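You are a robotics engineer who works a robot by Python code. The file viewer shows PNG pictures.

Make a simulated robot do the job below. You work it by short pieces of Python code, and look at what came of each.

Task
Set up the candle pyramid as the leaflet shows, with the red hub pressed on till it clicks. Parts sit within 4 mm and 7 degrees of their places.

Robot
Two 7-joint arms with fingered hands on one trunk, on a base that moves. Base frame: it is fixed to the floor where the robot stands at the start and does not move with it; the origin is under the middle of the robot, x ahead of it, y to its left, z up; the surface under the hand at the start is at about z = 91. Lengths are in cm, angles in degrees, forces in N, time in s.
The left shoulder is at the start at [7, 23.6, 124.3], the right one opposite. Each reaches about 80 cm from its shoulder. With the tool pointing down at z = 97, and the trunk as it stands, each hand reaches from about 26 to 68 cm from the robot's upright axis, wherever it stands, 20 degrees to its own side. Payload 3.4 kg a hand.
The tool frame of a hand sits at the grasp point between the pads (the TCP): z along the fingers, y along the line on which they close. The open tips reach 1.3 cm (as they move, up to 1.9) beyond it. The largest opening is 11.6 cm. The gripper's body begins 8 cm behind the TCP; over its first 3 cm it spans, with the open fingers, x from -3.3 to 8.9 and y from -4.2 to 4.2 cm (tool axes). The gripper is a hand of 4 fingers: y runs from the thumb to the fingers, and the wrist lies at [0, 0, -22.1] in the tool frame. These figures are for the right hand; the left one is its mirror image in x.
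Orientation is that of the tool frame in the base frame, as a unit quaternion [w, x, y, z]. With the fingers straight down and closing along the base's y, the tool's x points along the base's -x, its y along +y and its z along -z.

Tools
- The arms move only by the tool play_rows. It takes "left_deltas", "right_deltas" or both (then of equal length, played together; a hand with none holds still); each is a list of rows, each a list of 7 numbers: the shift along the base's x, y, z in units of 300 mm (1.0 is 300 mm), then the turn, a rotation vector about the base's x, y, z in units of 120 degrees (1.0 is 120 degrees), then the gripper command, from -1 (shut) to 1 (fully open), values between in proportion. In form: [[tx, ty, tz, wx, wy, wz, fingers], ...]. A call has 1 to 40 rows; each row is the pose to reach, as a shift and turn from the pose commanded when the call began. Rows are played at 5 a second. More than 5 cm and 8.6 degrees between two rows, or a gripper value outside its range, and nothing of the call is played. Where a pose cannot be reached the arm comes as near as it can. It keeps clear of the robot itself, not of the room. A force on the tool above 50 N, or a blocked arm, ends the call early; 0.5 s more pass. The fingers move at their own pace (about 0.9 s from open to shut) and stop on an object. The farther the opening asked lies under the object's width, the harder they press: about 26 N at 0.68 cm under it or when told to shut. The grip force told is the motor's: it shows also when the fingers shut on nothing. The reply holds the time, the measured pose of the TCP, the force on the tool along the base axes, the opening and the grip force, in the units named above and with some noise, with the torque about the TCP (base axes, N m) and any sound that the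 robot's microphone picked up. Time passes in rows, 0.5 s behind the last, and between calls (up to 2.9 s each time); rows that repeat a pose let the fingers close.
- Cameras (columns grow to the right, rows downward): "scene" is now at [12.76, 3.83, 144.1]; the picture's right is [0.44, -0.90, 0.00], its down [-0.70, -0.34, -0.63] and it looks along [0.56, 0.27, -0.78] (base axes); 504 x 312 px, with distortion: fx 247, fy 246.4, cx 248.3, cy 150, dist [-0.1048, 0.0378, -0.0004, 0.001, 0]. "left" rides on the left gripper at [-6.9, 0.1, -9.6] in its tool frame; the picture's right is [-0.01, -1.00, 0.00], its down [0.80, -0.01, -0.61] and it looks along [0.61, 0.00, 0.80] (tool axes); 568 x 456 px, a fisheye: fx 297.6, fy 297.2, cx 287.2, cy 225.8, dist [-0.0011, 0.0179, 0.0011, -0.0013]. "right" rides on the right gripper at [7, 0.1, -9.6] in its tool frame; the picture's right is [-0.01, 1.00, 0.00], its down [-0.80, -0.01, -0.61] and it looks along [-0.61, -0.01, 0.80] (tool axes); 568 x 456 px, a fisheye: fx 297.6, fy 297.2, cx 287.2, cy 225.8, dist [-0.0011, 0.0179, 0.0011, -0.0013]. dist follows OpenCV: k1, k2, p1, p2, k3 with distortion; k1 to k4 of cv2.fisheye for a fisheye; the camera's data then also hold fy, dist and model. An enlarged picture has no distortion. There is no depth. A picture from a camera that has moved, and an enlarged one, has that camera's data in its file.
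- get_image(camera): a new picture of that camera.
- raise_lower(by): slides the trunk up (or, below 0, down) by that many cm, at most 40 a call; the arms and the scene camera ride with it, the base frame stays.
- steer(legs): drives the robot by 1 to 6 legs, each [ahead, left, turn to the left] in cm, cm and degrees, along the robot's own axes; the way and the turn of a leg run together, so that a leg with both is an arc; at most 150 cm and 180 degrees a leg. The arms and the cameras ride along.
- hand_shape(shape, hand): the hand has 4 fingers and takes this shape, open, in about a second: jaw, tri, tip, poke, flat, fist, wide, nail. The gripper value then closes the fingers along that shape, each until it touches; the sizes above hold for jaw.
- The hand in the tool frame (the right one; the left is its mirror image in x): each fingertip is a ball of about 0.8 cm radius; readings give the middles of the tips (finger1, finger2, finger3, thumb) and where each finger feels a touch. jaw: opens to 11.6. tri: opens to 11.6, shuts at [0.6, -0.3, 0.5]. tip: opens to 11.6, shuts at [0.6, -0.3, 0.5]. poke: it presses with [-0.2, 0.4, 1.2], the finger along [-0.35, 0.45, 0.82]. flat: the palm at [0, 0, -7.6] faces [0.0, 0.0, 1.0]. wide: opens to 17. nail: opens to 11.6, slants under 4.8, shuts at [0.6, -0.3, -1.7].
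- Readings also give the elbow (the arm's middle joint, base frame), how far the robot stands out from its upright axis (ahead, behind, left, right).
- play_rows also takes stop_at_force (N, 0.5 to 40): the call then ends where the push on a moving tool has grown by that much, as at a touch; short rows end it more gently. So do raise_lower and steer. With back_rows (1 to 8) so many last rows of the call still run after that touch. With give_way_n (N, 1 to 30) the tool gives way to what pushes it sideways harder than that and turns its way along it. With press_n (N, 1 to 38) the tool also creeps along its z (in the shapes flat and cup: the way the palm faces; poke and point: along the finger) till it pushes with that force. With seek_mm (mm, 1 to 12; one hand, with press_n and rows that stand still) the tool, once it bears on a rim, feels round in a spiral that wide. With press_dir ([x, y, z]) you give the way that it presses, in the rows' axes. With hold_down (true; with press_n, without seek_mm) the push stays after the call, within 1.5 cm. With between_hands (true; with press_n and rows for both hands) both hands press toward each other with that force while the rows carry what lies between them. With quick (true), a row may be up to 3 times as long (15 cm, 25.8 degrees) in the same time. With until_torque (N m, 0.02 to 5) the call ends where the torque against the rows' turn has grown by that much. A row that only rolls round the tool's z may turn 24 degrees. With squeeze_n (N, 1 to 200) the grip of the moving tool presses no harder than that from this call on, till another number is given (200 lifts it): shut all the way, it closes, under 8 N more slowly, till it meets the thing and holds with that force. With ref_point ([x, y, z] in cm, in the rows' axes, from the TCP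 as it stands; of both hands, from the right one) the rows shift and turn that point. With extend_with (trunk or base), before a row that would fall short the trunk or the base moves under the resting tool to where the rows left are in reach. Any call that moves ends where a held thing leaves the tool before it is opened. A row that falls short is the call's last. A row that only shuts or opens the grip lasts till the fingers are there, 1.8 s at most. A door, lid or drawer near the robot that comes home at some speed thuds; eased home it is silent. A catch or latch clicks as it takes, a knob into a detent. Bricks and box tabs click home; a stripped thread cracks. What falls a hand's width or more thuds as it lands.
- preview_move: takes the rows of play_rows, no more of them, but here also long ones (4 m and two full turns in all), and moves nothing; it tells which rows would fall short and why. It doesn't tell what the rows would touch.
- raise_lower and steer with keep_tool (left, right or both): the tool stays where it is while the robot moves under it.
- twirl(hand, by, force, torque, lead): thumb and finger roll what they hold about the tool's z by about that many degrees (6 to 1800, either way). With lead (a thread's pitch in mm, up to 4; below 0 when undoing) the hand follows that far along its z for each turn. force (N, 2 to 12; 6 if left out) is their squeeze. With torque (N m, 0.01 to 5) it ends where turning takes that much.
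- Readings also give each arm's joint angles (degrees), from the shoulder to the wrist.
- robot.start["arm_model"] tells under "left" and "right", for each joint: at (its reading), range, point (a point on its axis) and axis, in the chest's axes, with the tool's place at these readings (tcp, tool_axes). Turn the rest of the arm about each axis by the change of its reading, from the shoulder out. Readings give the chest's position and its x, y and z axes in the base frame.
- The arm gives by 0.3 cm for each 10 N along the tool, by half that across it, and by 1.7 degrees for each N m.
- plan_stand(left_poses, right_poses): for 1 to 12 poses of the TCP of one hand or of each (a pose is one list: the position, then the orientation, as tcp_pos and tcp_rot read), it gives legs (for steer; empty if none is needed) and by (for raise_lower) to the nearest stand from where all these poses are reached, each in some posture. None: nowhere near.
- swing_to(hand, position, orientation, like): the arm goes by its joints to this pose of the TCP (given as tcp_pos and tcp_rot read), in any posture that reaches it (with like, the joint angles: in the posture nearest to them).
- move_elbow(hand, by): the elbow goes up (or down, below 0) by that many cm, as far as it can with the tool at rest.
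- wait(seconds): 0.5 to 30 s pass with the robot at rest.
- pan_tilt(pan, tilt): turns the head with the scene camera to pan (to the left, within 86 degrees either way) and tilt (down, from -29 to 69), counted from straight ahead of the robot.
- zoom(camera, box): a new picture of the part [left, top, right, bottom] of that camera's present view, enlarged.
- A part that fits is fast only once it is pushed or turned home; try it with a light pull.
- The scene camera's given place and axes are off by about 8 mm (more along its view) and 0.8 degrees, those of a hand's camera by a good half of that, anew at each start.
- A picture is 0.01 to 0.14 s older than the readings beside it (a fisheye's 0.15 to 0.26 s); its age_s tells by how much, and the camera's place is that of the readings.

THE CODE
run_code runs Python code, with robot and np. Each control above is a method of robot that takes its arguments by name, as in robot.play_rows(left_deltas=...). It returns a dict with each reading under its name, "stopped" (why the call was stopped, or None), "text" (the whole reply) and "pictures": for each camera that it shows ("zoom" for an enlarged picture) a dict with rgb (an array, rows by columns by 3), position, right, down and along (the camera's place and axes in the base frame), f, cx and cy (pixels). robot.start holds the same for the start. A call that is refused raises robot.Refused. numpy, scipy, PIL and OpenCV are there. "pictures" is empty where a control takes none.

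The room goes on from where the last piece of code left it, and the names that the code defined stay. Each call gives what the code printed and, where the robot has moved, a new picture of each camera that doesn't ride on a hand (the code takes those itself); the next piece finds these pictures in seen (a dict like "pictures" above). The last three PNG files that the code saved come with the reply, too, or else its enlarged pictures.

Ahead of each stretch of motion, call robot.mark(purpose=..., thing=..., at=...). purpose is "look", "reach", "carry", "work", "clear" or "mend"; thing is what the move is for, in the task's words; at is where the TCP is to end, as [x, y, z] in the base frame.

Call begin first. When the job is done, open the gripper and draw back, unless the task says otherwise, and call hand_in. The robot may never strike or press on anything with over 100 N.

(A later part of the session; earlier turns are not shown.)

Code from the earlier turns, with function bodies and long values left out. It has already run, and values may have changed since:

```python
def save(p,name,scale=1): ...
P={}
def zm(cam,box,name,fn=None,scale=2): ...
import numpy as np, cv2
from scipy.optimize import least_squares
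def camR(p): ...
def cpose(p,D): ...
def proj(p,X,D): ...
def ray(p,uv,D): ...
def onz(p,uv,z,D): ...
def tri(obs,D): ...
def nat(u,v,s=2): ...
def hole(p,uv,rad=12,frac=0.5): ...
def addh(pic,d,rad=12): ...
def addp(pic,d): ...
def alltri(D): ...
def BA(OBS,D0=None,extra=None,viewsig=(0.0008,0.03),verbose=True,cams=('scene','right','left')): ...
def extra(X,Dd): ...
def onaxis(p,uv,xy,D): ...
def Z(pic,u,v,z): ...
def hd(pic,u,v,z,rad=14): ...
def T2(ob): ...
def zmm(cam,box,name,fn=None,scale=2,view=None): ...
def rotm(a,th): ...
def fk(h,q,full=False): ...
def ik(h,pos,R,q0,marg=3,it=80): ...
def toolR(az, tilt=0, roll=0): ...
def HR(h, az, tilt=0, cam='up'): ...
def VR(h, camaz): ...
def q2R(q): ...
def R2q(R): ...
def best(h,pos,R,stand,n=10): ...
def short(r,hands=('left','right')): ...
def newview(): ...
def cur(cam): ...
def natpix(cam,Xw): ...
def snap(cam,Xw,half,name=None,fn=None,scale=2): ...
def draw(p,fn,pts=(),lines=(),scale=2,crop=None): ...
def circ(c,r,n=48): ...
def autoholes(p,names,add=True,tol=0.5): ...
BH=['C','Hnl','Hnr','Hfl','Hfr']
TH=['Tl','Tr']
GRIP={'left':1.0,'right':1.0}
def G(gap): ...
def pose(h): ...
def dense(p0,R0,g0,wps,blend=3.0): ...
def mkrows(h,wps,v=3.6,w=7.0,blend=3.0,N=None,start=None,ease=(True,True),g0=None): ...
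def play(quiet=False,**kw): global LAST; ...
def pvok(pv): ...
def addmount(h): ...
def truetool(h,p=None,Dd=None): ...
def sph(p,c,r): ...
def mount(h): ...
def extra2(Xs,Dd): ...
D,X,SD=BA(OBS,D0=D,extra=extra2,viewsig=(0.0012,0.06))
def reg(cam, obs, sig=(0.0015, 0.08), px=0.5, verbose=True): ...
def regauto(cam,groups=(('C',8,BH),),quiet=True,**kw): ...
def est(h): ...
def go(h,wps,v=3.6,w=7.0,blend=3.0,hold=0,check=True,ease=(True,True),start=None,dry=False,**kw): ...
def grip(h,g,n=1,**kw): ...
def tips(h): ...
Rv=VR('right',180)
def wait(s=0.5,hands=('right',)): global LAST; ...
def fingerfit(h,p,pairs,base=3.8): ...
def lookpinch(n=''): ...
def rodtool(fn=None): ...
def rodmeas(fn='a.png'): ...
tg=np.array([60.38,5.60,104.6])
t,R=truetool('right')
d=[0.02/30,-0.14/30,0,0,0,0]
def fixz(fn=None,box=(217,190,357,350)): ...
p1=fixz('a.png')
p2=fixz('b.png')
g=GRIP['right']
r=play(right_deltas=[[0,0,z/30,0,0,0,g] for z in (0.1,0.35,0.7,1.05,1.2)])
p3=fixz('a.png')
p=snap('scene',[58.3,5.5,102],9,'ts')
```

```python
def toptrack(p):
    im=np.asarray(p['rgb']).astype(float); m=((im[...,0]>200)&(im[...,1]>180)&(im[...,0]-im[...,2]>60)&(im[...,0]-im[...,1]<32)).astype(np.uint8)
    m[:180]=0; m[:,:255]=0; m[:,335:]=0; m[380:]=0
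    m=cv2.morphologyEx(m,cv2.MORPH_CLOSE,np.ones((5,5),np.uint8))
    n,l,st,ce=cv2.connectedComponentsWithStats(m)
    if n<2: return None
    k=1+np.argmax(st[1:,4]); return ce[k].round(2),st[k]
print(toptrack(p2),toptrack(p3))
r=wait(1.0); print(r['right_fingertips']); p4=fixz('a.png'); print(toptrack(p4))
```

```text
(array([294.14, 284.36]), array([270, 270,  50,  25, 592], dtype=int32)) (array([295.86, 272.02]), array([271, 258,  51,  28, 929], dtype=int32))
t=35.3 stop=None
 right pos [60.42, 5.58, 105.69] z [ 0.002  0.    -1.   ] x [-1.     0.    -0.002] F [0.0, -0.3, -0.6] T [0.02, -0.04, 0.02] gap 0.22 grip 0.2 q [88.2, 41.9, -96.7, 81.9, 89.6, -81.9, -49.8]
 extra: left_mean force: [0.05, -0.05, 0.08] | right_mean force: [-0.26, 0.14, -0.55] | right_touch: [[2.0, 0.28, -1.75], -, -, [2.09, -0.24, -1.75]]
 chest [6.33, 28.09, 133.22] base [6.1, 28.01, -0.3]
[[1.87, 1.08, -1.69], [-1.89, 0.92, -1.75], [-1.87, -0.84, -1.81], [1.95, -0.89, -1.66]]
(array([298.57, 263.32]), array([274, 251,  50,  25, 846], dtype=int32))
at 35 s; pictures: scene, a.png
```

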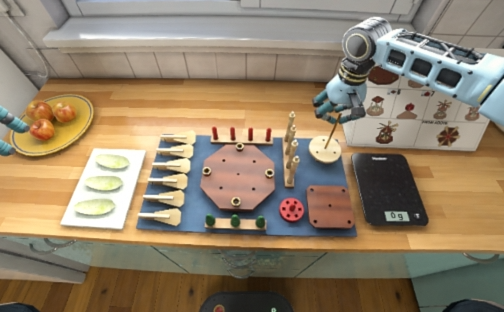

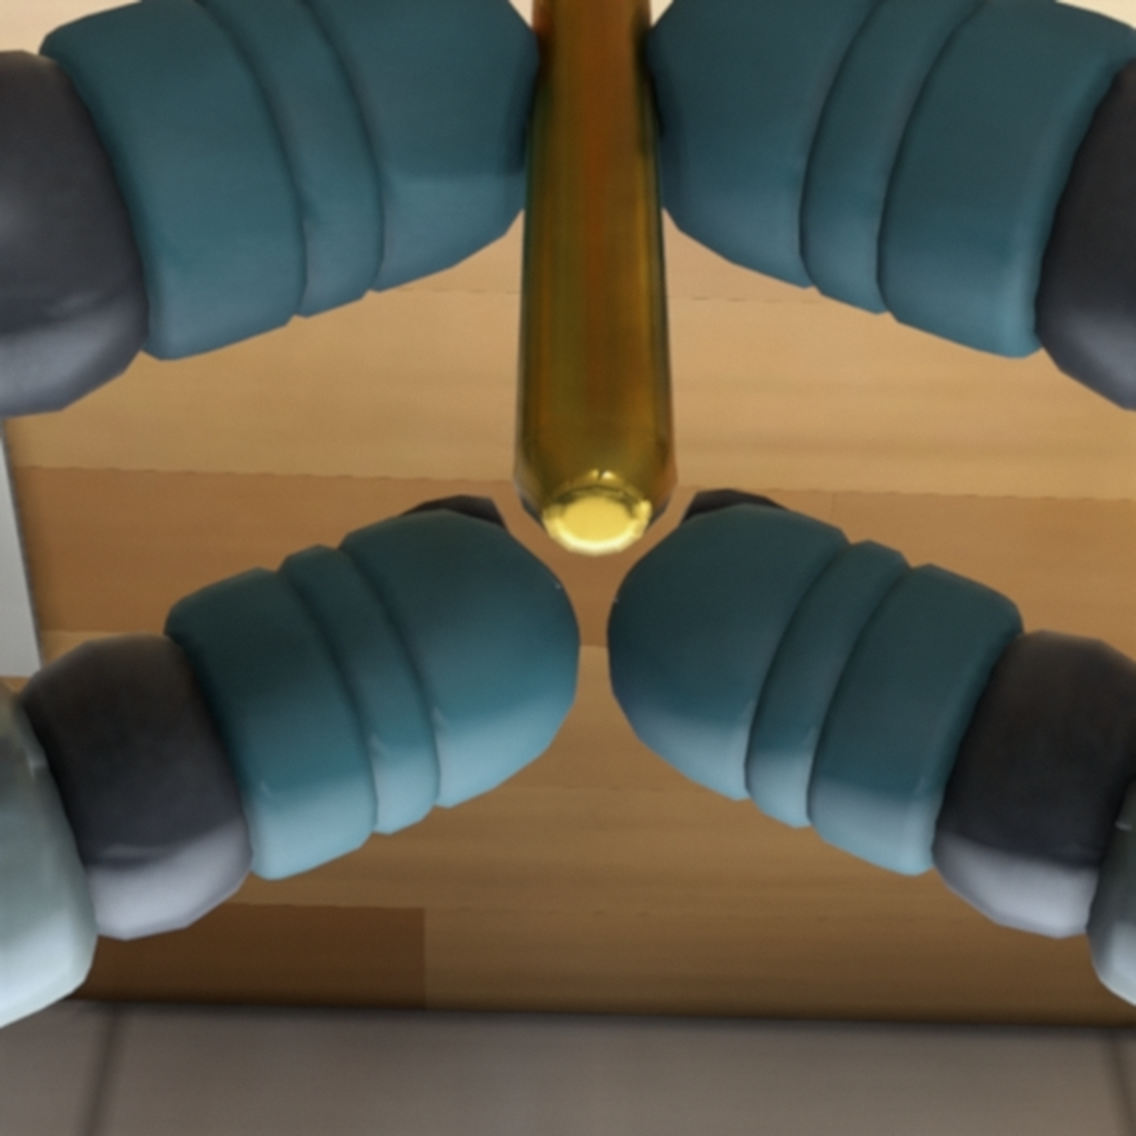

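```python
regauto('right',[('C',8,BH)]); regauto('scene')
t,R=truetool('right'); print(t)
ps=snap('scene',X['S']+[0,0,0],3,'ts','a.png'); pr=fixz()
p=snap('right',[58.3,5.5,96.1],5,'tr2'); draw(p,'b.png',lines=[circ([58.33,5.48,X['Tl'][2]+1.05],4.5)])
p=snap('scene',[58.3,5.5,96.1],4.5,'ts2'); draw(p,'c.png',lines=[circ([58.33,5.48,X['Tl'][2]+1.05],4.5)])
```

```text
reg right 2 pts [ 0.05  0.04 -0.04] [-0.02 -0.1  -0.1 ] res [0.4 0.2]
reg scene 5 pts [ 0.02 -0.01  0.01] [-0.01 -0.02  0.02] res [0.  0.1 0.1 0.1 0.1]
[ 60.42213621   5.51573767 105.80963844]
at 35 s; pictures: a.png, b.png, c.png
```

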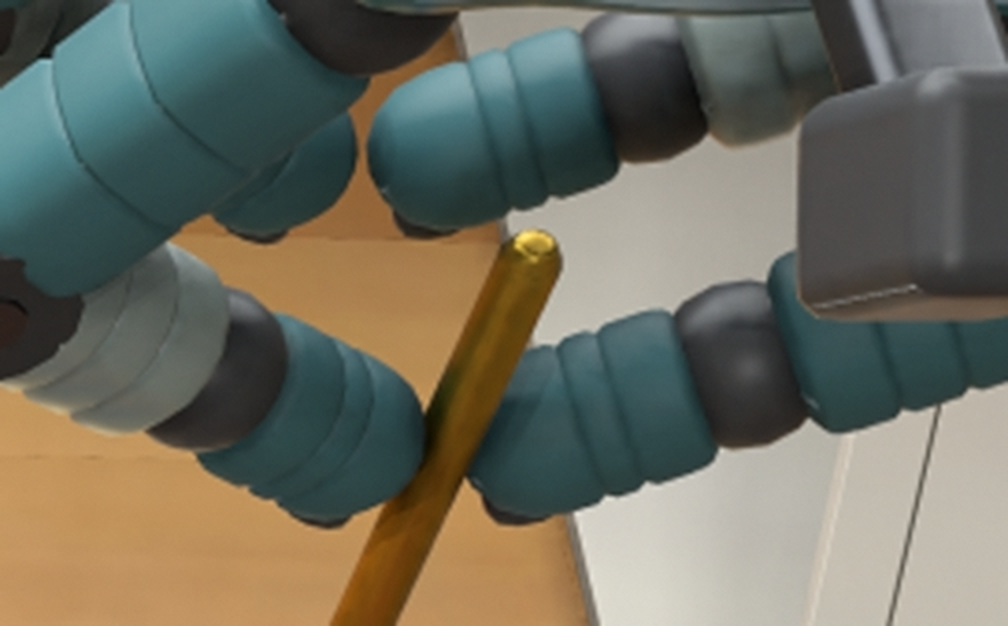

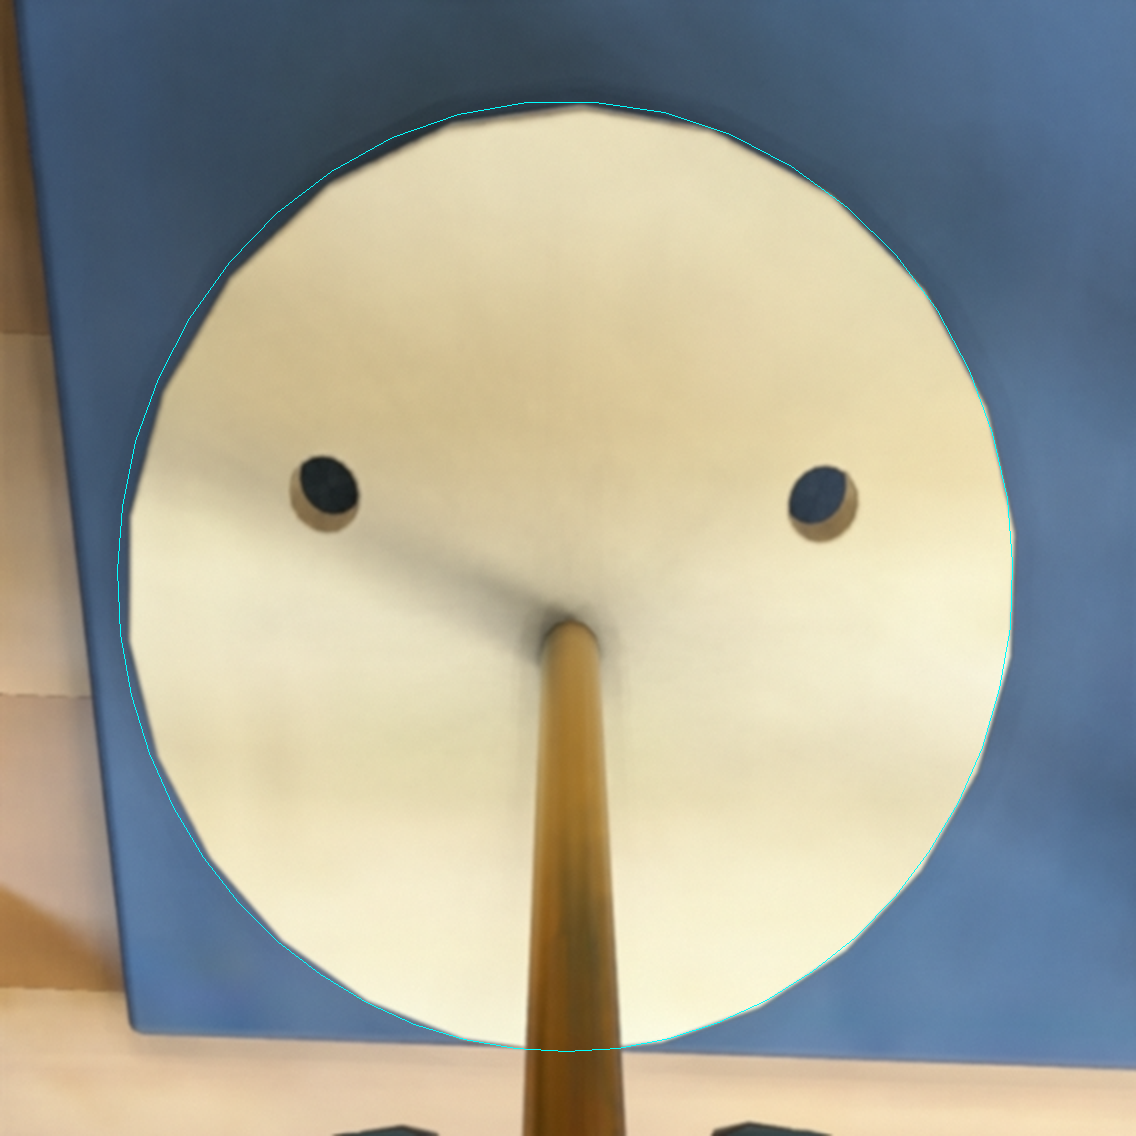

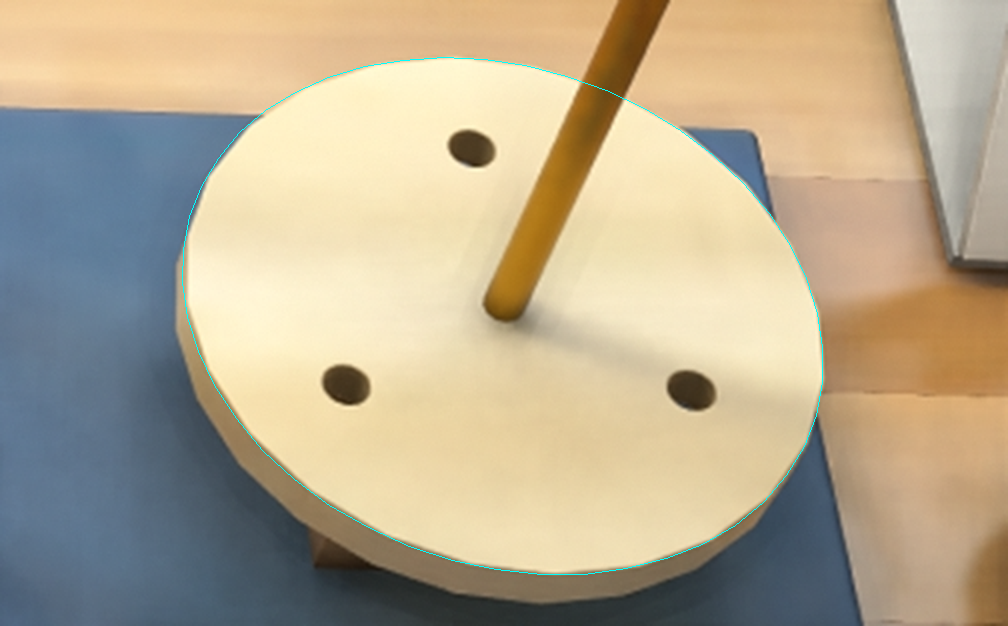

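```python
top,e=tri([(pr,nat(597,519)),(ps,nat(534,245))],D); print('top',top.round(3),e,(R.T@(top-t)).round(3))
tl,e=tri([(P['tr2'],nat(823,503)),(P['ts2'],nat(346,385))],D); print(tl.round(3),e)
tr_,e=tri([(P['tr2'],nat(325,494)),(P['ts2'],nat(691,390))],D); print(tr_.round(3),e)
ft,e=tri([(P['tr2'],nat(570,648)),(P['ts2'],nat(506,302))],D); print('foot',ft.round(3),e,(R.T@(ft-t)).round(3))
print(X['Tl'],X['Tr'])
for pp,uv in ((p1,(586,563)),(p2,(586,558)),(p3,(590,538)),(p4,(597,519))):
    o,d=ray(pr,nat(*uv),D); o=R.T@(o-t); d=R.T@d; print((o+d*(2.05-o[0])/d[0]).round(3))
```

```text
top [ 58.127   5.573 110.717] [0.0032939822681698327, 0.003293982268184358] [ 2.285  0.042 -4.912]
[56.985  7.966 96.213] [0.03464914586263448, 0.03464914586262518]
[56.867  3.132 96.203] [0.049415010694466924, 0.04941501069446687]
foot [58.256  5.514 96.406] [0.03257175492502571, 0.032571754925030366] [2.186 0.026 9.399]
[57.05447252  7.96598208 95.09984018] [56.83713695  3.1185301  95.09610993]
[ 2.050e+00  4.000e-03 -4.896e+00]
[ 2.050e+00  4.000e-03 -4.872e+00]
[ 2.05   0.018 -4.776]
[ 2.05   0.044 -4.682]
at 35 s; pictures: none, as the robot has not moved
```

```python
def rimpts(p,c,rad,z,band=0.35,n=180):
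    # edge of the bright disc along radial lines; returns pixel points
    im=np.asarray(p['rgb']).astype(np.float32); g=im[...,0]-0.6*im[...,2]
    out=[]
    from scipy.ndimage import map_coordinates
    for a in np.linspace(0,2*np.pi,n,endpoint=False):
        rr=np.linspace(rad-band,rad+band,60); Q=np.c_[c[0]+rr*np.cos(a),c[1]+rr*np.sin(a),rr*0+z]; uv=proj(p,Q,D)
        if uv.min()<1 or uv[:,0].max()>g.shape[1]-2 or uv[:,1].max()>g.shape[0]-2: continue
        s=map_coordinates(im[...,1],[uv[:,1],uv[:,0]],order=1); d=-(s[2:]-s[:-2]); k=np.argmax(d)
        if d[k]<8 or k<2 or k>54: continue
        w=np.clip(d[k-2:k+3],0,None); out.append((uv[k-1:k+4]*w[:,None]).sum(0)/w.sum())
    return np.array(out)
def fitcircle(Q):
    c0=Q.mean(0); s=least_squares(lambda x:np.linalg.norm(Q-x[:2],axis=1)-x[2],[c0[0],c0[1],np.linalg.norm(Q-c0,axis=1).mean()],loss='cauchy',f_scale=0.03); return s.x
def disc(p,c,z):
    uv=rimpts(p,c,4.47,z); Q=np.array([onz(p,q,z,D) for q in uv])[:,:2]; return fitcircle(Q),len(Q)
print('now',disc(P['tr2'],[58.33,5.5],96.2),disc(P['ts2'],[58.33,5.5],96.2))
for k in P:
    if k.endswith('_Tl') or k in('r3_sh','r_shaft','r2_sh'): print(k,disc(P[k],[58.33,5.48],95.1),truetool('right',P[k])[0].round(2))
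```

```text
now (array([58.33759697,  5.53682927,  4.44122667]), 173) (array([58.30787293,  5.4779247 ,  4.46548435]), 175)
r_shaft (array([58.36223146,  5.47311627,  4.48255406]), 176) [ 47.32   3.23 126.5 ]
r2_sh (array([58.34802023,  5.47377121,  4.47964296]), 176) [ 53.41  31.27 135.58]
r3_sh (array([58.35302618,  5.49340687,  4.47563403]), 174) [ 58.84   5.39 113.61]
r4_Tl (array([58.35176407,  5.4978327 ,  4.47999783]), 154) [ 60.09   5.49 107.98]
r5_Tl (array([58.34575512,  5.47693246,  4.47755275]), 153) [ 60.17   5.51 107.91]
r15_Tl (array([58.37802026,  5.50800878,  4.48213804]), 153) [ 60.35   5.67 104.73]
at 35 s; pictures: none, as the robot has not moved
```

```python
r=grip('right',-1,1,squeeze_n=6); print(r['right_fingertips']); p5=fixz('a.png'); print(toptrack(p5))
r=wait(0.7); print(r['right_fingertips']); p6=fixz('b.png'); print(toptrack(p6))
```

```text
t=36.1 stop=None
 right pos [60.42, 5.58, 105.69] z [ 0.002  0.    -1.   ] x [-1.     0.    -0.002] F [-1.2, 0.2, -1.4] T [0.02, -0.01, 0.02] gap 0.13 grip 6.1 q [88.2, 41.9, -96.7, 81.9, 89.6, -81.9, -49.8]
 extra: left_mean force: [-0.02, 0.04, 0.07] | right_mean force: [-0.05, -0.06, -0.25] | right_touch: [[2.0, 0.27, -1.76], -, -, [2.02, -0.35, -1.78]] | right joints allow a turn about the tool's z of: [220.0, -120.0]
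 chest [6.33, 28.09, 133.22] base [6.1, 28.01, -0.3]
[[1.9, 0.95, -1.8], [-1.86, 0.68, -1.91], [-1.92, -0.52, -1.88], [1.84, -0.95, -1.8]]
(array([291.22, 263.35]), array([264, 248,  52,  26, 527], dtype=int32))
t=36.8 stop=None
 right pos [60.42, 5.58, 105.69] z [ 0.002  0.    -1.   ] x [-1.     0.    -0.002] F [0.1, -0.5, -0.8] T [0.01, 0.01, 0.05] gap 0.12 grip 5.7 q [88.2, 41.9, -96.7, 81.9, 89.6, -81.9, -49.8]
 extra: left_mean force: [-0.26, 0.13, -0.17] | right_mean force: [-0.05, 0.37, -0.37] | right_touch: [[1.97, 0.28, -1.82], -, -, [1.95, -0.44, -1.77]]
 chest [6.33, 28.09, 133.22] base [6.1, 28.01, -0.3]
[[1.9, 0.87, -1.74], [-1.86, 0.68, -1.91], [-1.92, -0.52, -1.88], [1.84, -0.95, -1.8]]
(array([292.97, 262.18]), array([267, 246,  50,  26, 469], dtype=int32))
at 37 s; pictures: scene, a.png, b.png
```

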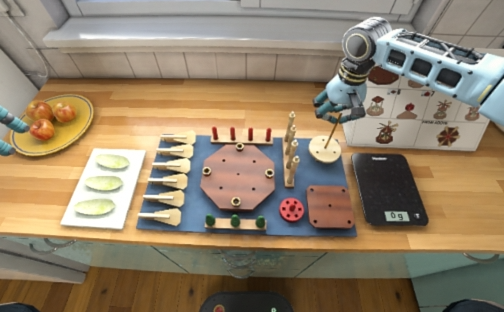

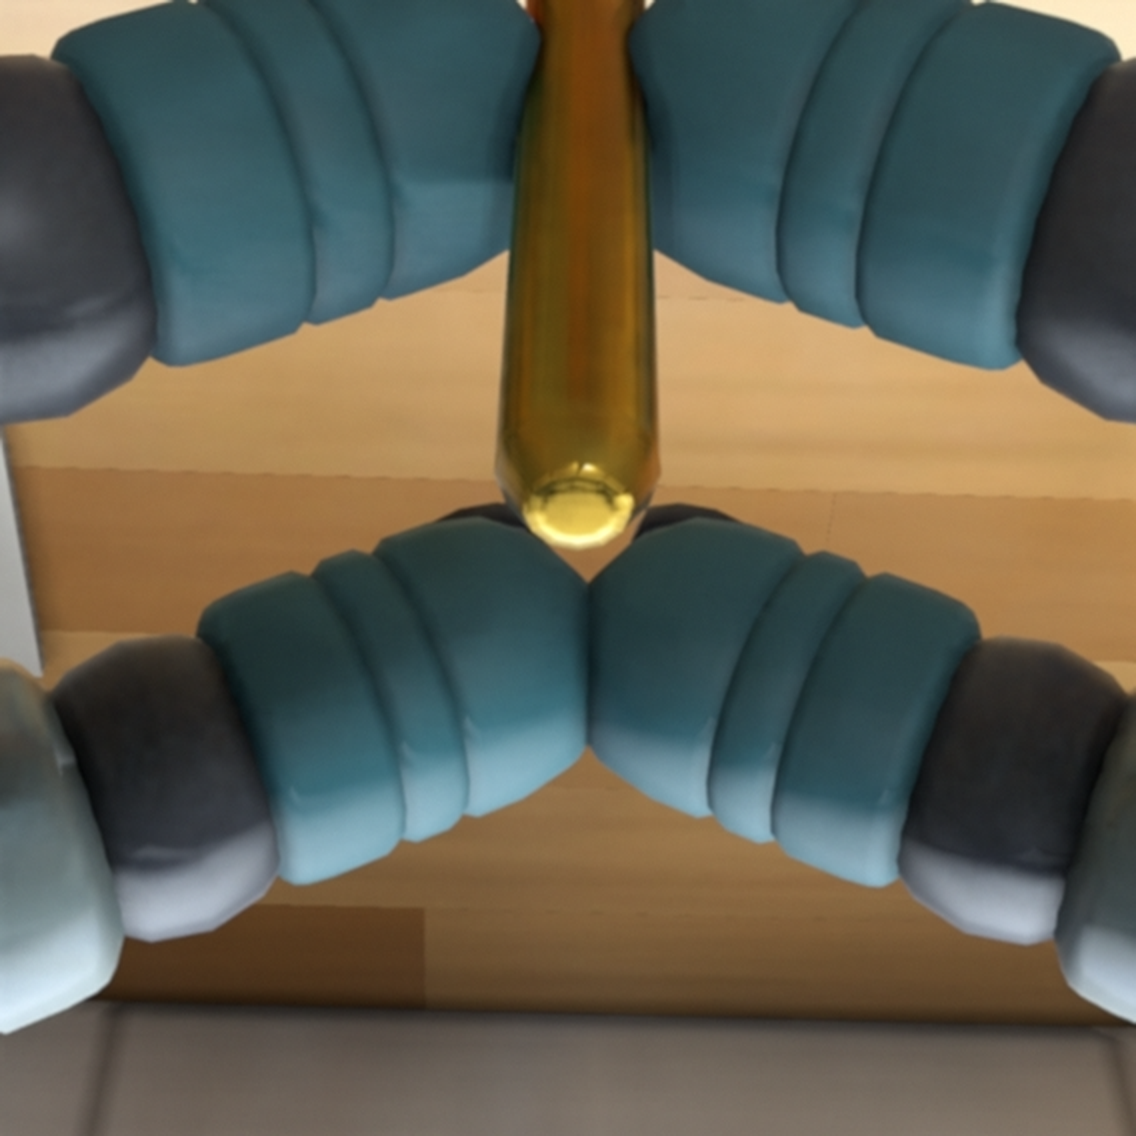

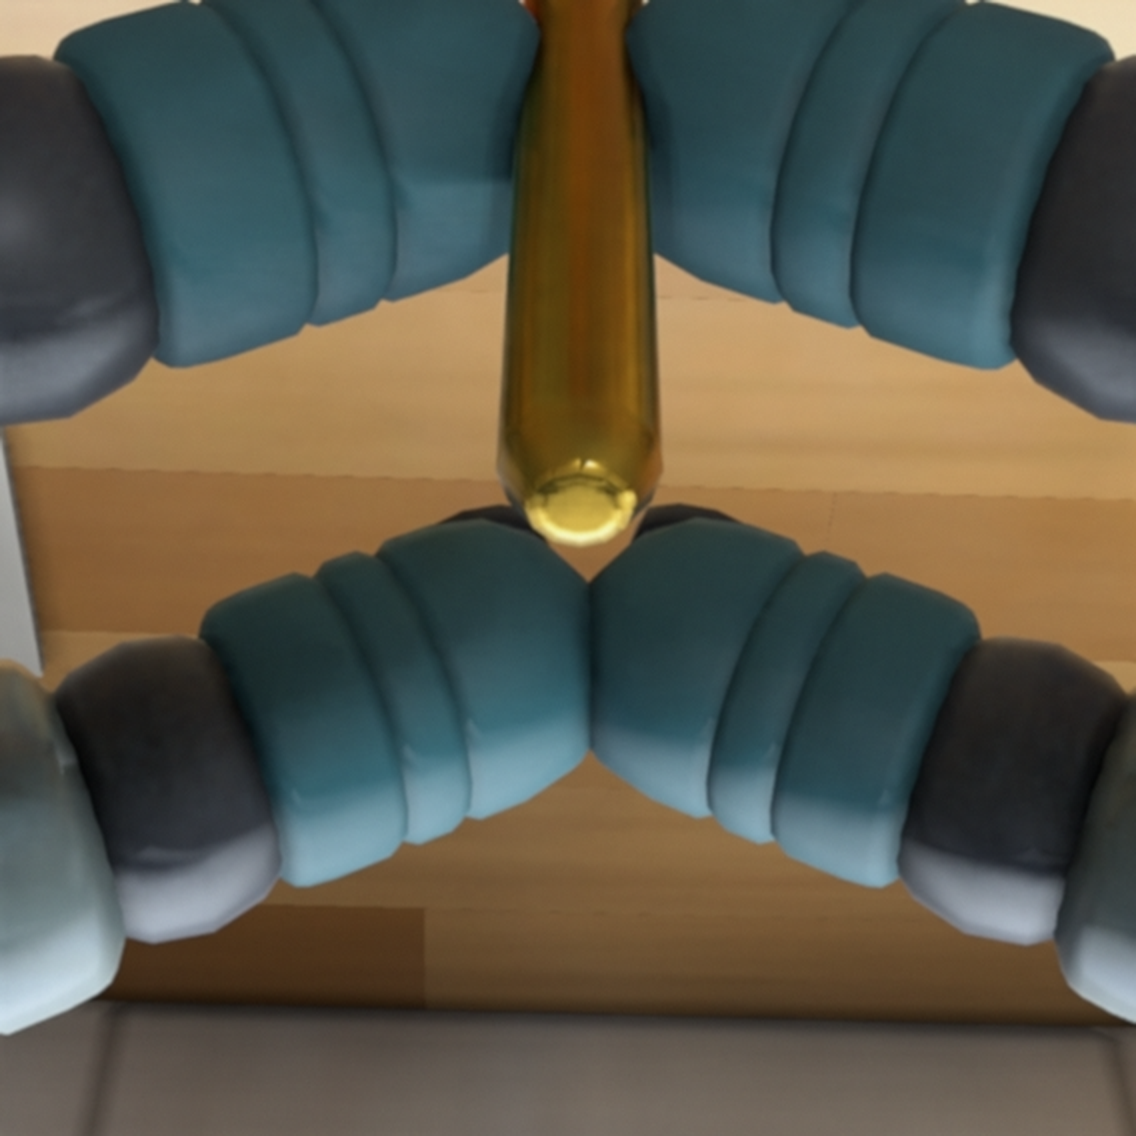

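```python
t,R=pose('right'); t=np.array([60.42,5.52,105.8]); tgt=np.array([X['C'][0]+2.08,X['C'][1],107.8])
robot.mark(purpose='carry',thing='shaft with turntable',at=(tgt-[0,0,2.3]).round(1).tolist())
r=go('right',[([t[0],t[1],119.6],None,None),([tgt[0],tgt[1],119.6],None,None),(tgt,None,None)],v=3.8,blend=5.0,hold=1,start=(t,R))
print(r['right_fingertips'],toptrack(fixz('a.png')))
regauto('scene')
p=snap('right',X['C']+[0,0,3],7.5,'tr'); draw(p,'b.png',pts=[X[n] for n in BH])
p=snap('scene',X['C']+[0,0,5],8,'ts'); draw(p,'c.png',pts=[X[n] for n in BH])
```

```text
t=40.4 stop=stopped in row 16 (right hand): the held thing left the tool; the commanded pose is now the measured one
 right pos [53.18, 30.2, 108.36] z [ 0.002  0.    -1.   ] x [-1.     0.    -0.002] F [0.0, -0.3, -0.4] T [-0.02, 0.02, -0.01] gap 0.0 grip 6.5 q [90.9, 10.5, -96.0, 81.9, 91.5, -84.2, -18.7]
 extra: right joints allow a turn about the tool's z of: [190.0, -150.0] | stopped in row 16 (right hand): the held thing left the tool; the commanded pose is now the measured one
 chest [6.16, 28.19, 133.38] base [6.1, 28.01, -0.3]
[[1.91, 0.44, -2.01], [-1.86, 0.68, -1.91], [-1.92, -0.52, -1.88], [1.81, -0.54, -1.87]] (array([256.73, 184.16]), array([255, 180,   5,  11,  44], dtype=int32))
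reg scene 4 pts [ 0.03 -0.01  0.02] [-0.01 -0.02  0.01] res [0.1 0.1 0.1 0.1]
at 40 s; pictures: scene, a.png, b.png, c.png
```

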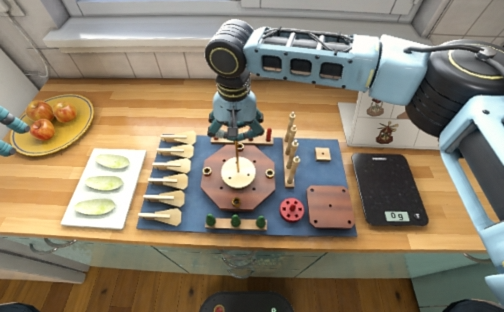

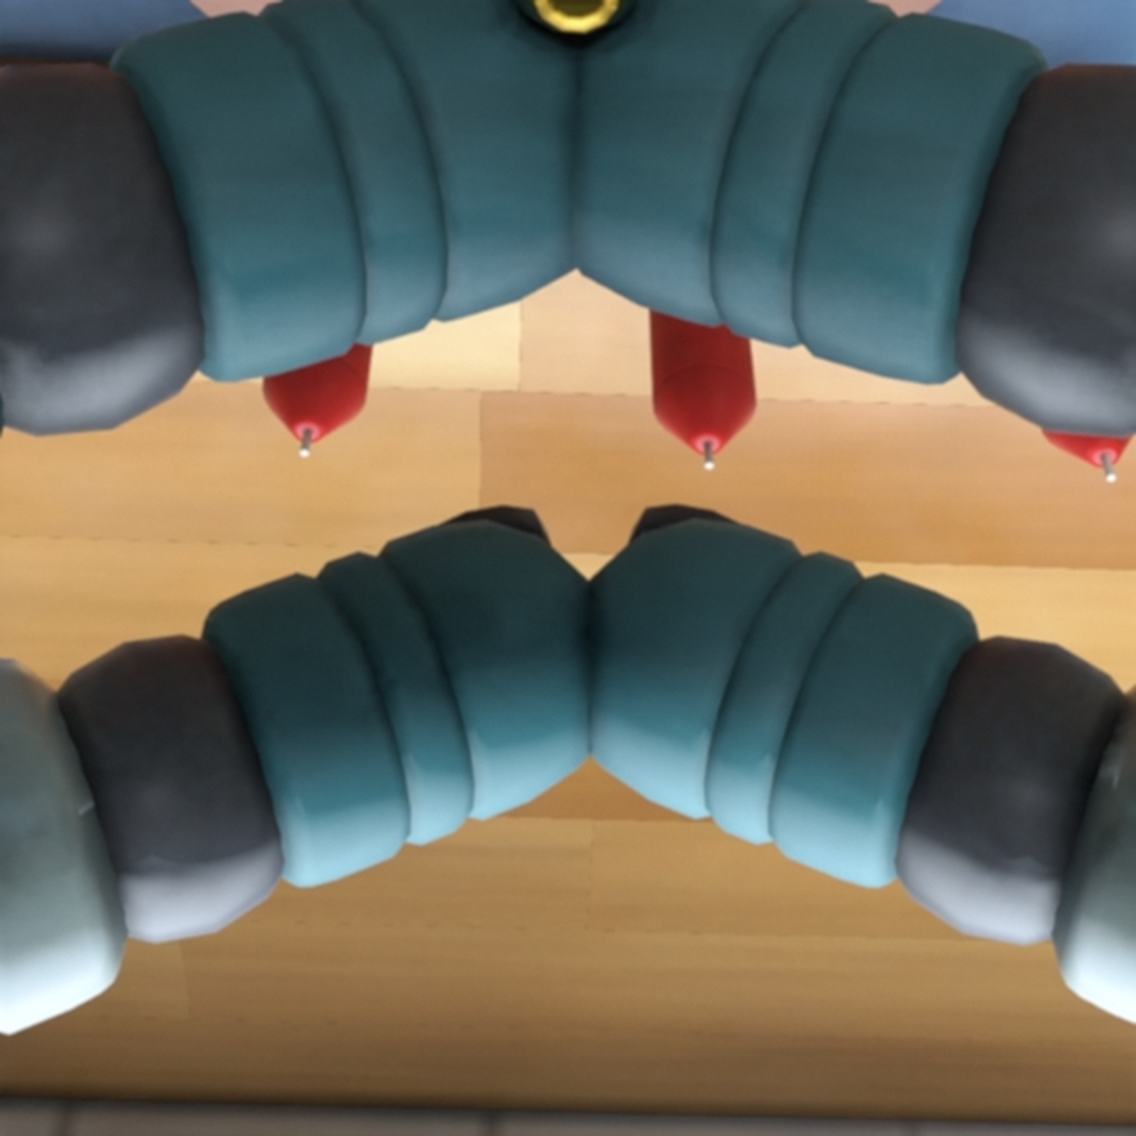

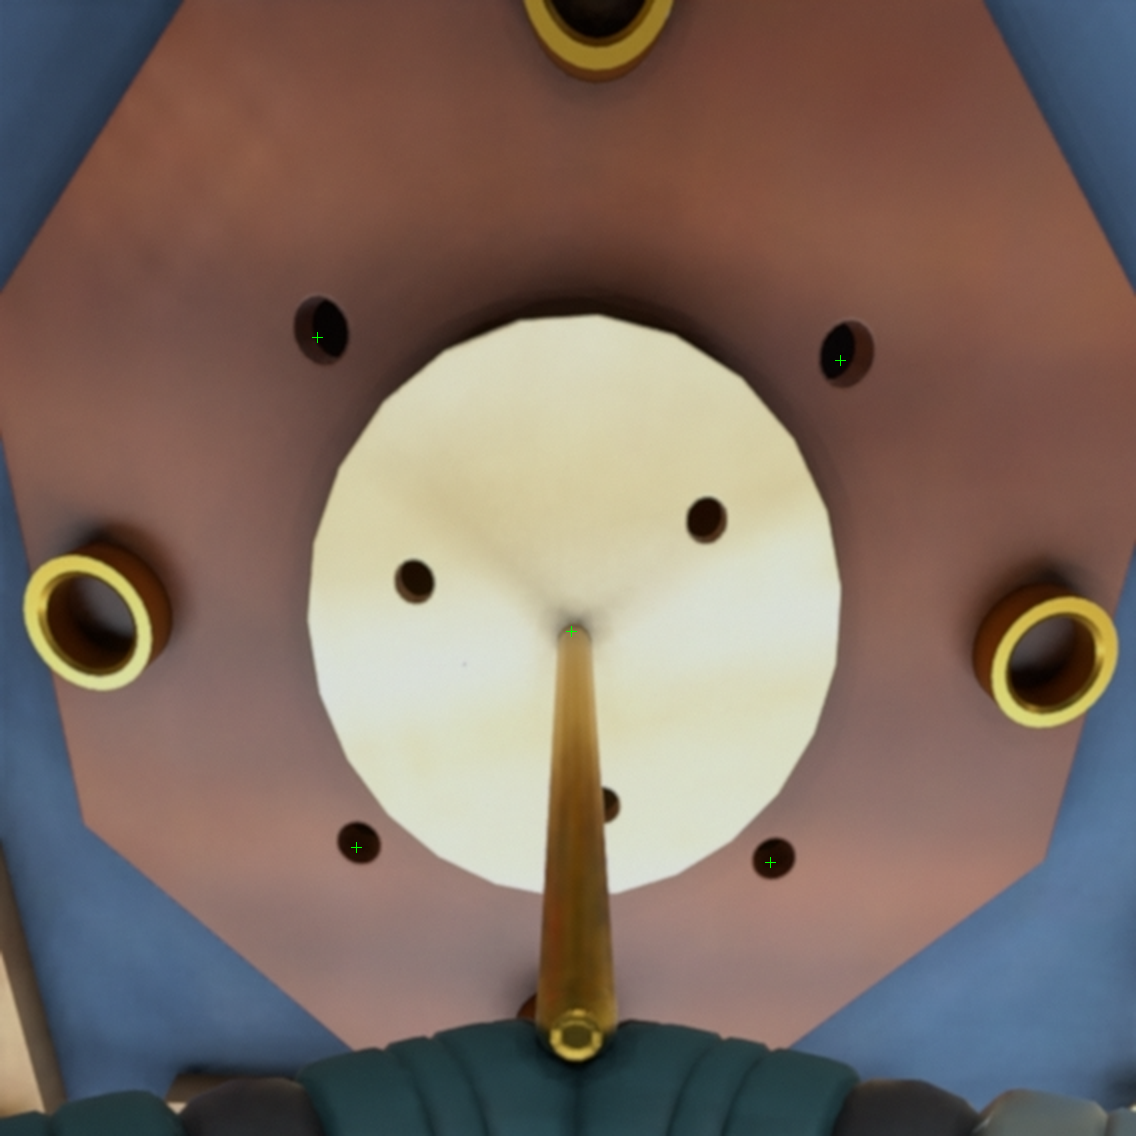

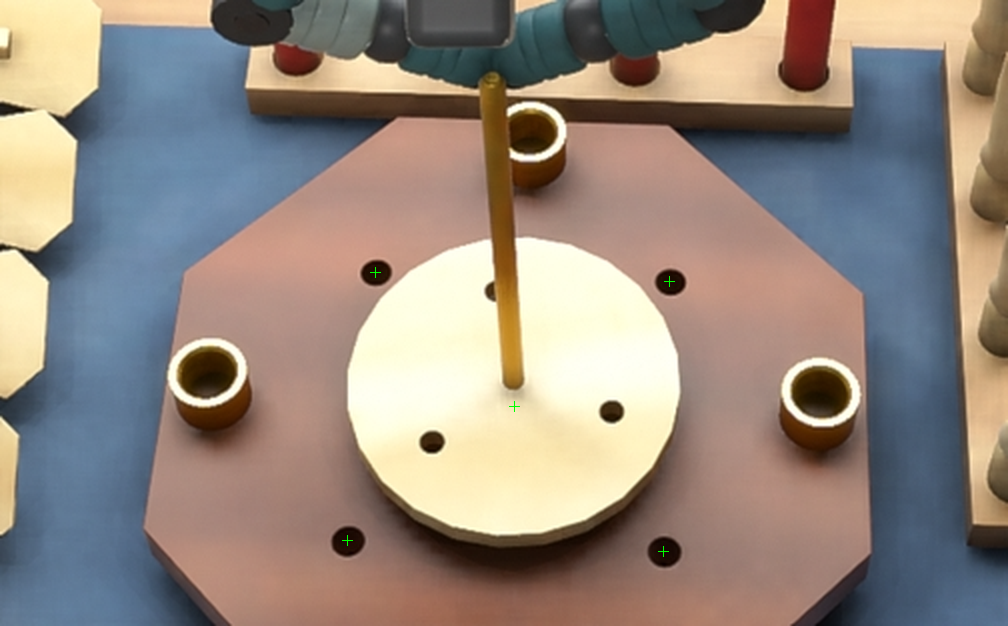

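```python
r=wait(0.5)
regauto('scene',[('C',8,BH[1:])]); regauto('right',[('C',7.5,BH[1:])])
pr=snap('right',X['C']+[0,0,1],6,'tr'); draw(pr,'a.png',pts=[X[n] for n in BH])
ps=snap('scene',X['C']+[0,0,1],5,'ts'); draw(ps,'b.png',pts=[X[n] for n in BH])
for z in (95.5,95.8,96.1,96.4): print(z,disc(pr,X['C'],z),disc(ps,X['C'],z))
p=snap('scene',X['C']+[0,0,13],5,'ts3','c.png')
```

```text
t=40.9 stop=None
 right pos [53.19, 30.2, 108.37] z [ 0.002 -0.002 -1.   ] x [-1.    -0.    -0.002] F [0.0, -0.2, 0.1] T [0.01, 0.0, 0.0] gap 0.0 grip 2.5 q [90.9, 10.5, -96.0, 81.9, 91.5, -84.2, -18.7]
 extra: left_mean force: [0.25, -0.32, -0.08] | right_mean force: [-0.06, -0.17, 0.18]
 chest [6.17, 28.2, 133.38] base [6.1, 28.01, -0.3]
reg scene 4 pts [ 0.02 -0.01  0.01] [-0.01 -0.02  0.01] res [0.1 0.1 0.1 0.1]
reg right 4 pts [-0.03  0.01 -0.07] [-0.06  0.12 -0.06] res [0.3 0.2 0.1 0.2]
95.5 (array([51.22249568, 29.9229876 ,  4.62628503]), 172) (array([51.37209237, 29.93358977,  4.54861638]), 135)
95.8 (array([51.15576572, 29.92482341,  4.56452199]), 172) (array([51.25024025, 29.92256685,  4.55477463]), 177)
96.1 (array([51.08857717, 29.9273118 ,  4.50257873]), 172) (array([51.08368047, 29.91196576,  4.5309325 ]), 176)
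96.4 (array([51.02098483, 29.92941231,  4.44062403]), 170) (array([50.93188189, 29.90270426,  4.50088082]), 162)
at 41 s; pictures: scene, a.png, b.png, c.png
```

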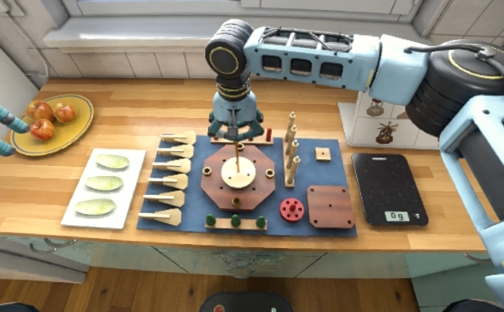

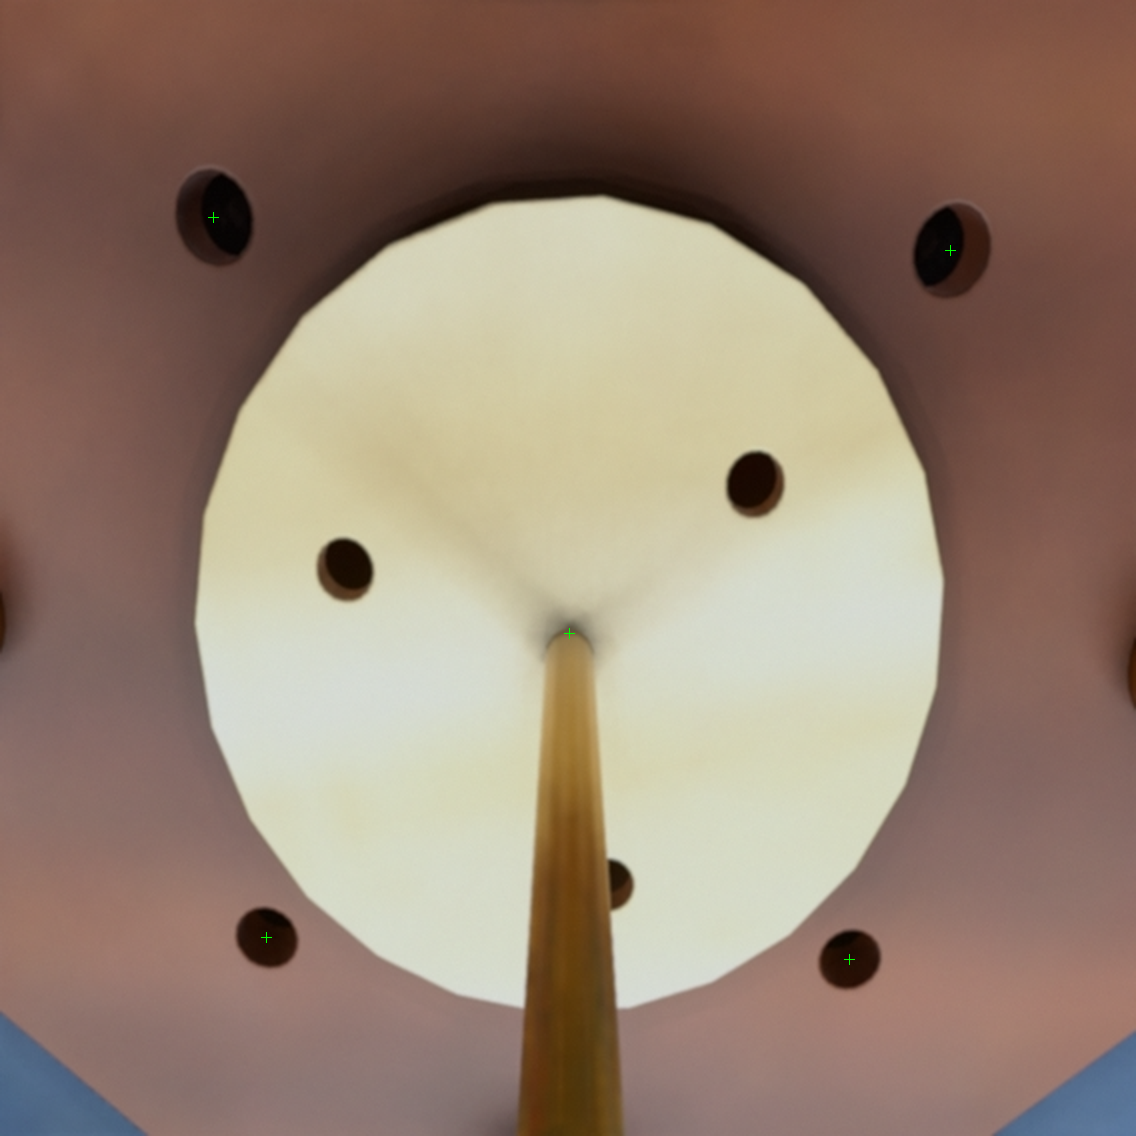

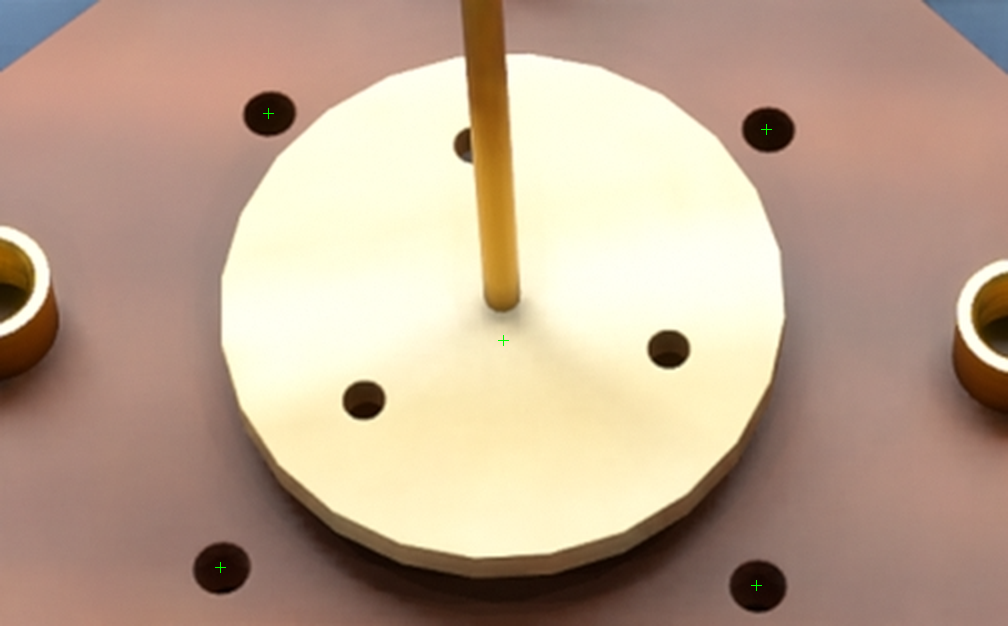

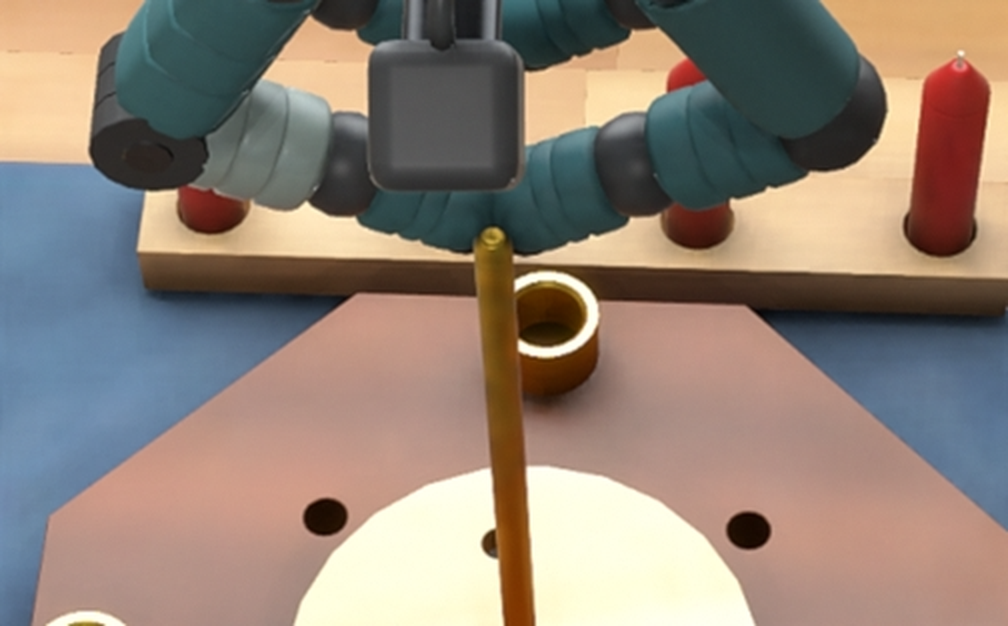

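```python
robot.mark(purpose='clear',thing='shaft with turntable',at=[53.2,30.2,108.4])
r=robot.hand_shape(shape='jaw',hand='right'); LAST=r; newview(); GRIP['right']=1.0; short(r,['right'])
regauto('scene',[('C',8,BH[1:])]); regauto('right',[('C',7.5,BH[1:])])
pr=snap('right',X['C']+[0,0,6],8,'tr'); draw(pr,'a.png',pts=[X[n] for n in BH],lines=[[X['C'],X['C']+[0,0,16.1]]])
ps=snap('scene',X['C']+[0,0,8],8,'ts'); draw(ps,'b.png',pts=[X[n] for n in BH],lines=[[X['C'],X['C']+[0,0,16.1]]])
for z in (95.8,96.1,96.4): print(z,disc(pr,X['C'],z),disc(ps,X['C'],z))
p=snap('scene',[73,-22,108],7,'leaf3','c.png')
```

```text
t=41.8 stop=None
 right pos [53.18, 30.2, 108.37] z [ 0.002 -0.002 -1.   ] x [-1.    -0.    -0.002] F [0.5, -0.9, 0.5] T [-0.01, 0.03, -0.02] gap 11.31 grip 0.1 q [90.9, 10.5, -96.0, 81.9, 91.5, -84.2, -18.7]
 chest [6.17, 28.2, 133.38] base [6.1, 28.01, -0.3]
reg scene 4 pts [ 0.02 -0.01  0.01] [-0.01 -0.02  0.01] res [0.1 0.1 0.1 0.1]
reg right 4 pts [-0.03  0.01 -0.07] [-0.06  0.11 -0.05] res [0.2 0.3 0.1 0.2]
95.8 (array([51.17463496, 29.92227773,  4.54283168]), 173) (array([51.28684842, 29.92635788,  4.50759794]), 176)
96.1 (array([51.10695768, 29.92383801,  4.48196796]), 173) (array([51.11649695, 29.91640637,  4.48478646]), 176)
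96.4 (array([51.03914994, 29.92524605,  4.42027092]), 173) (array([50.94468288, 29.90606853,  4.46043382]), 175)
at 42 s; pictures: scene, a.png, b.png, c.png
```

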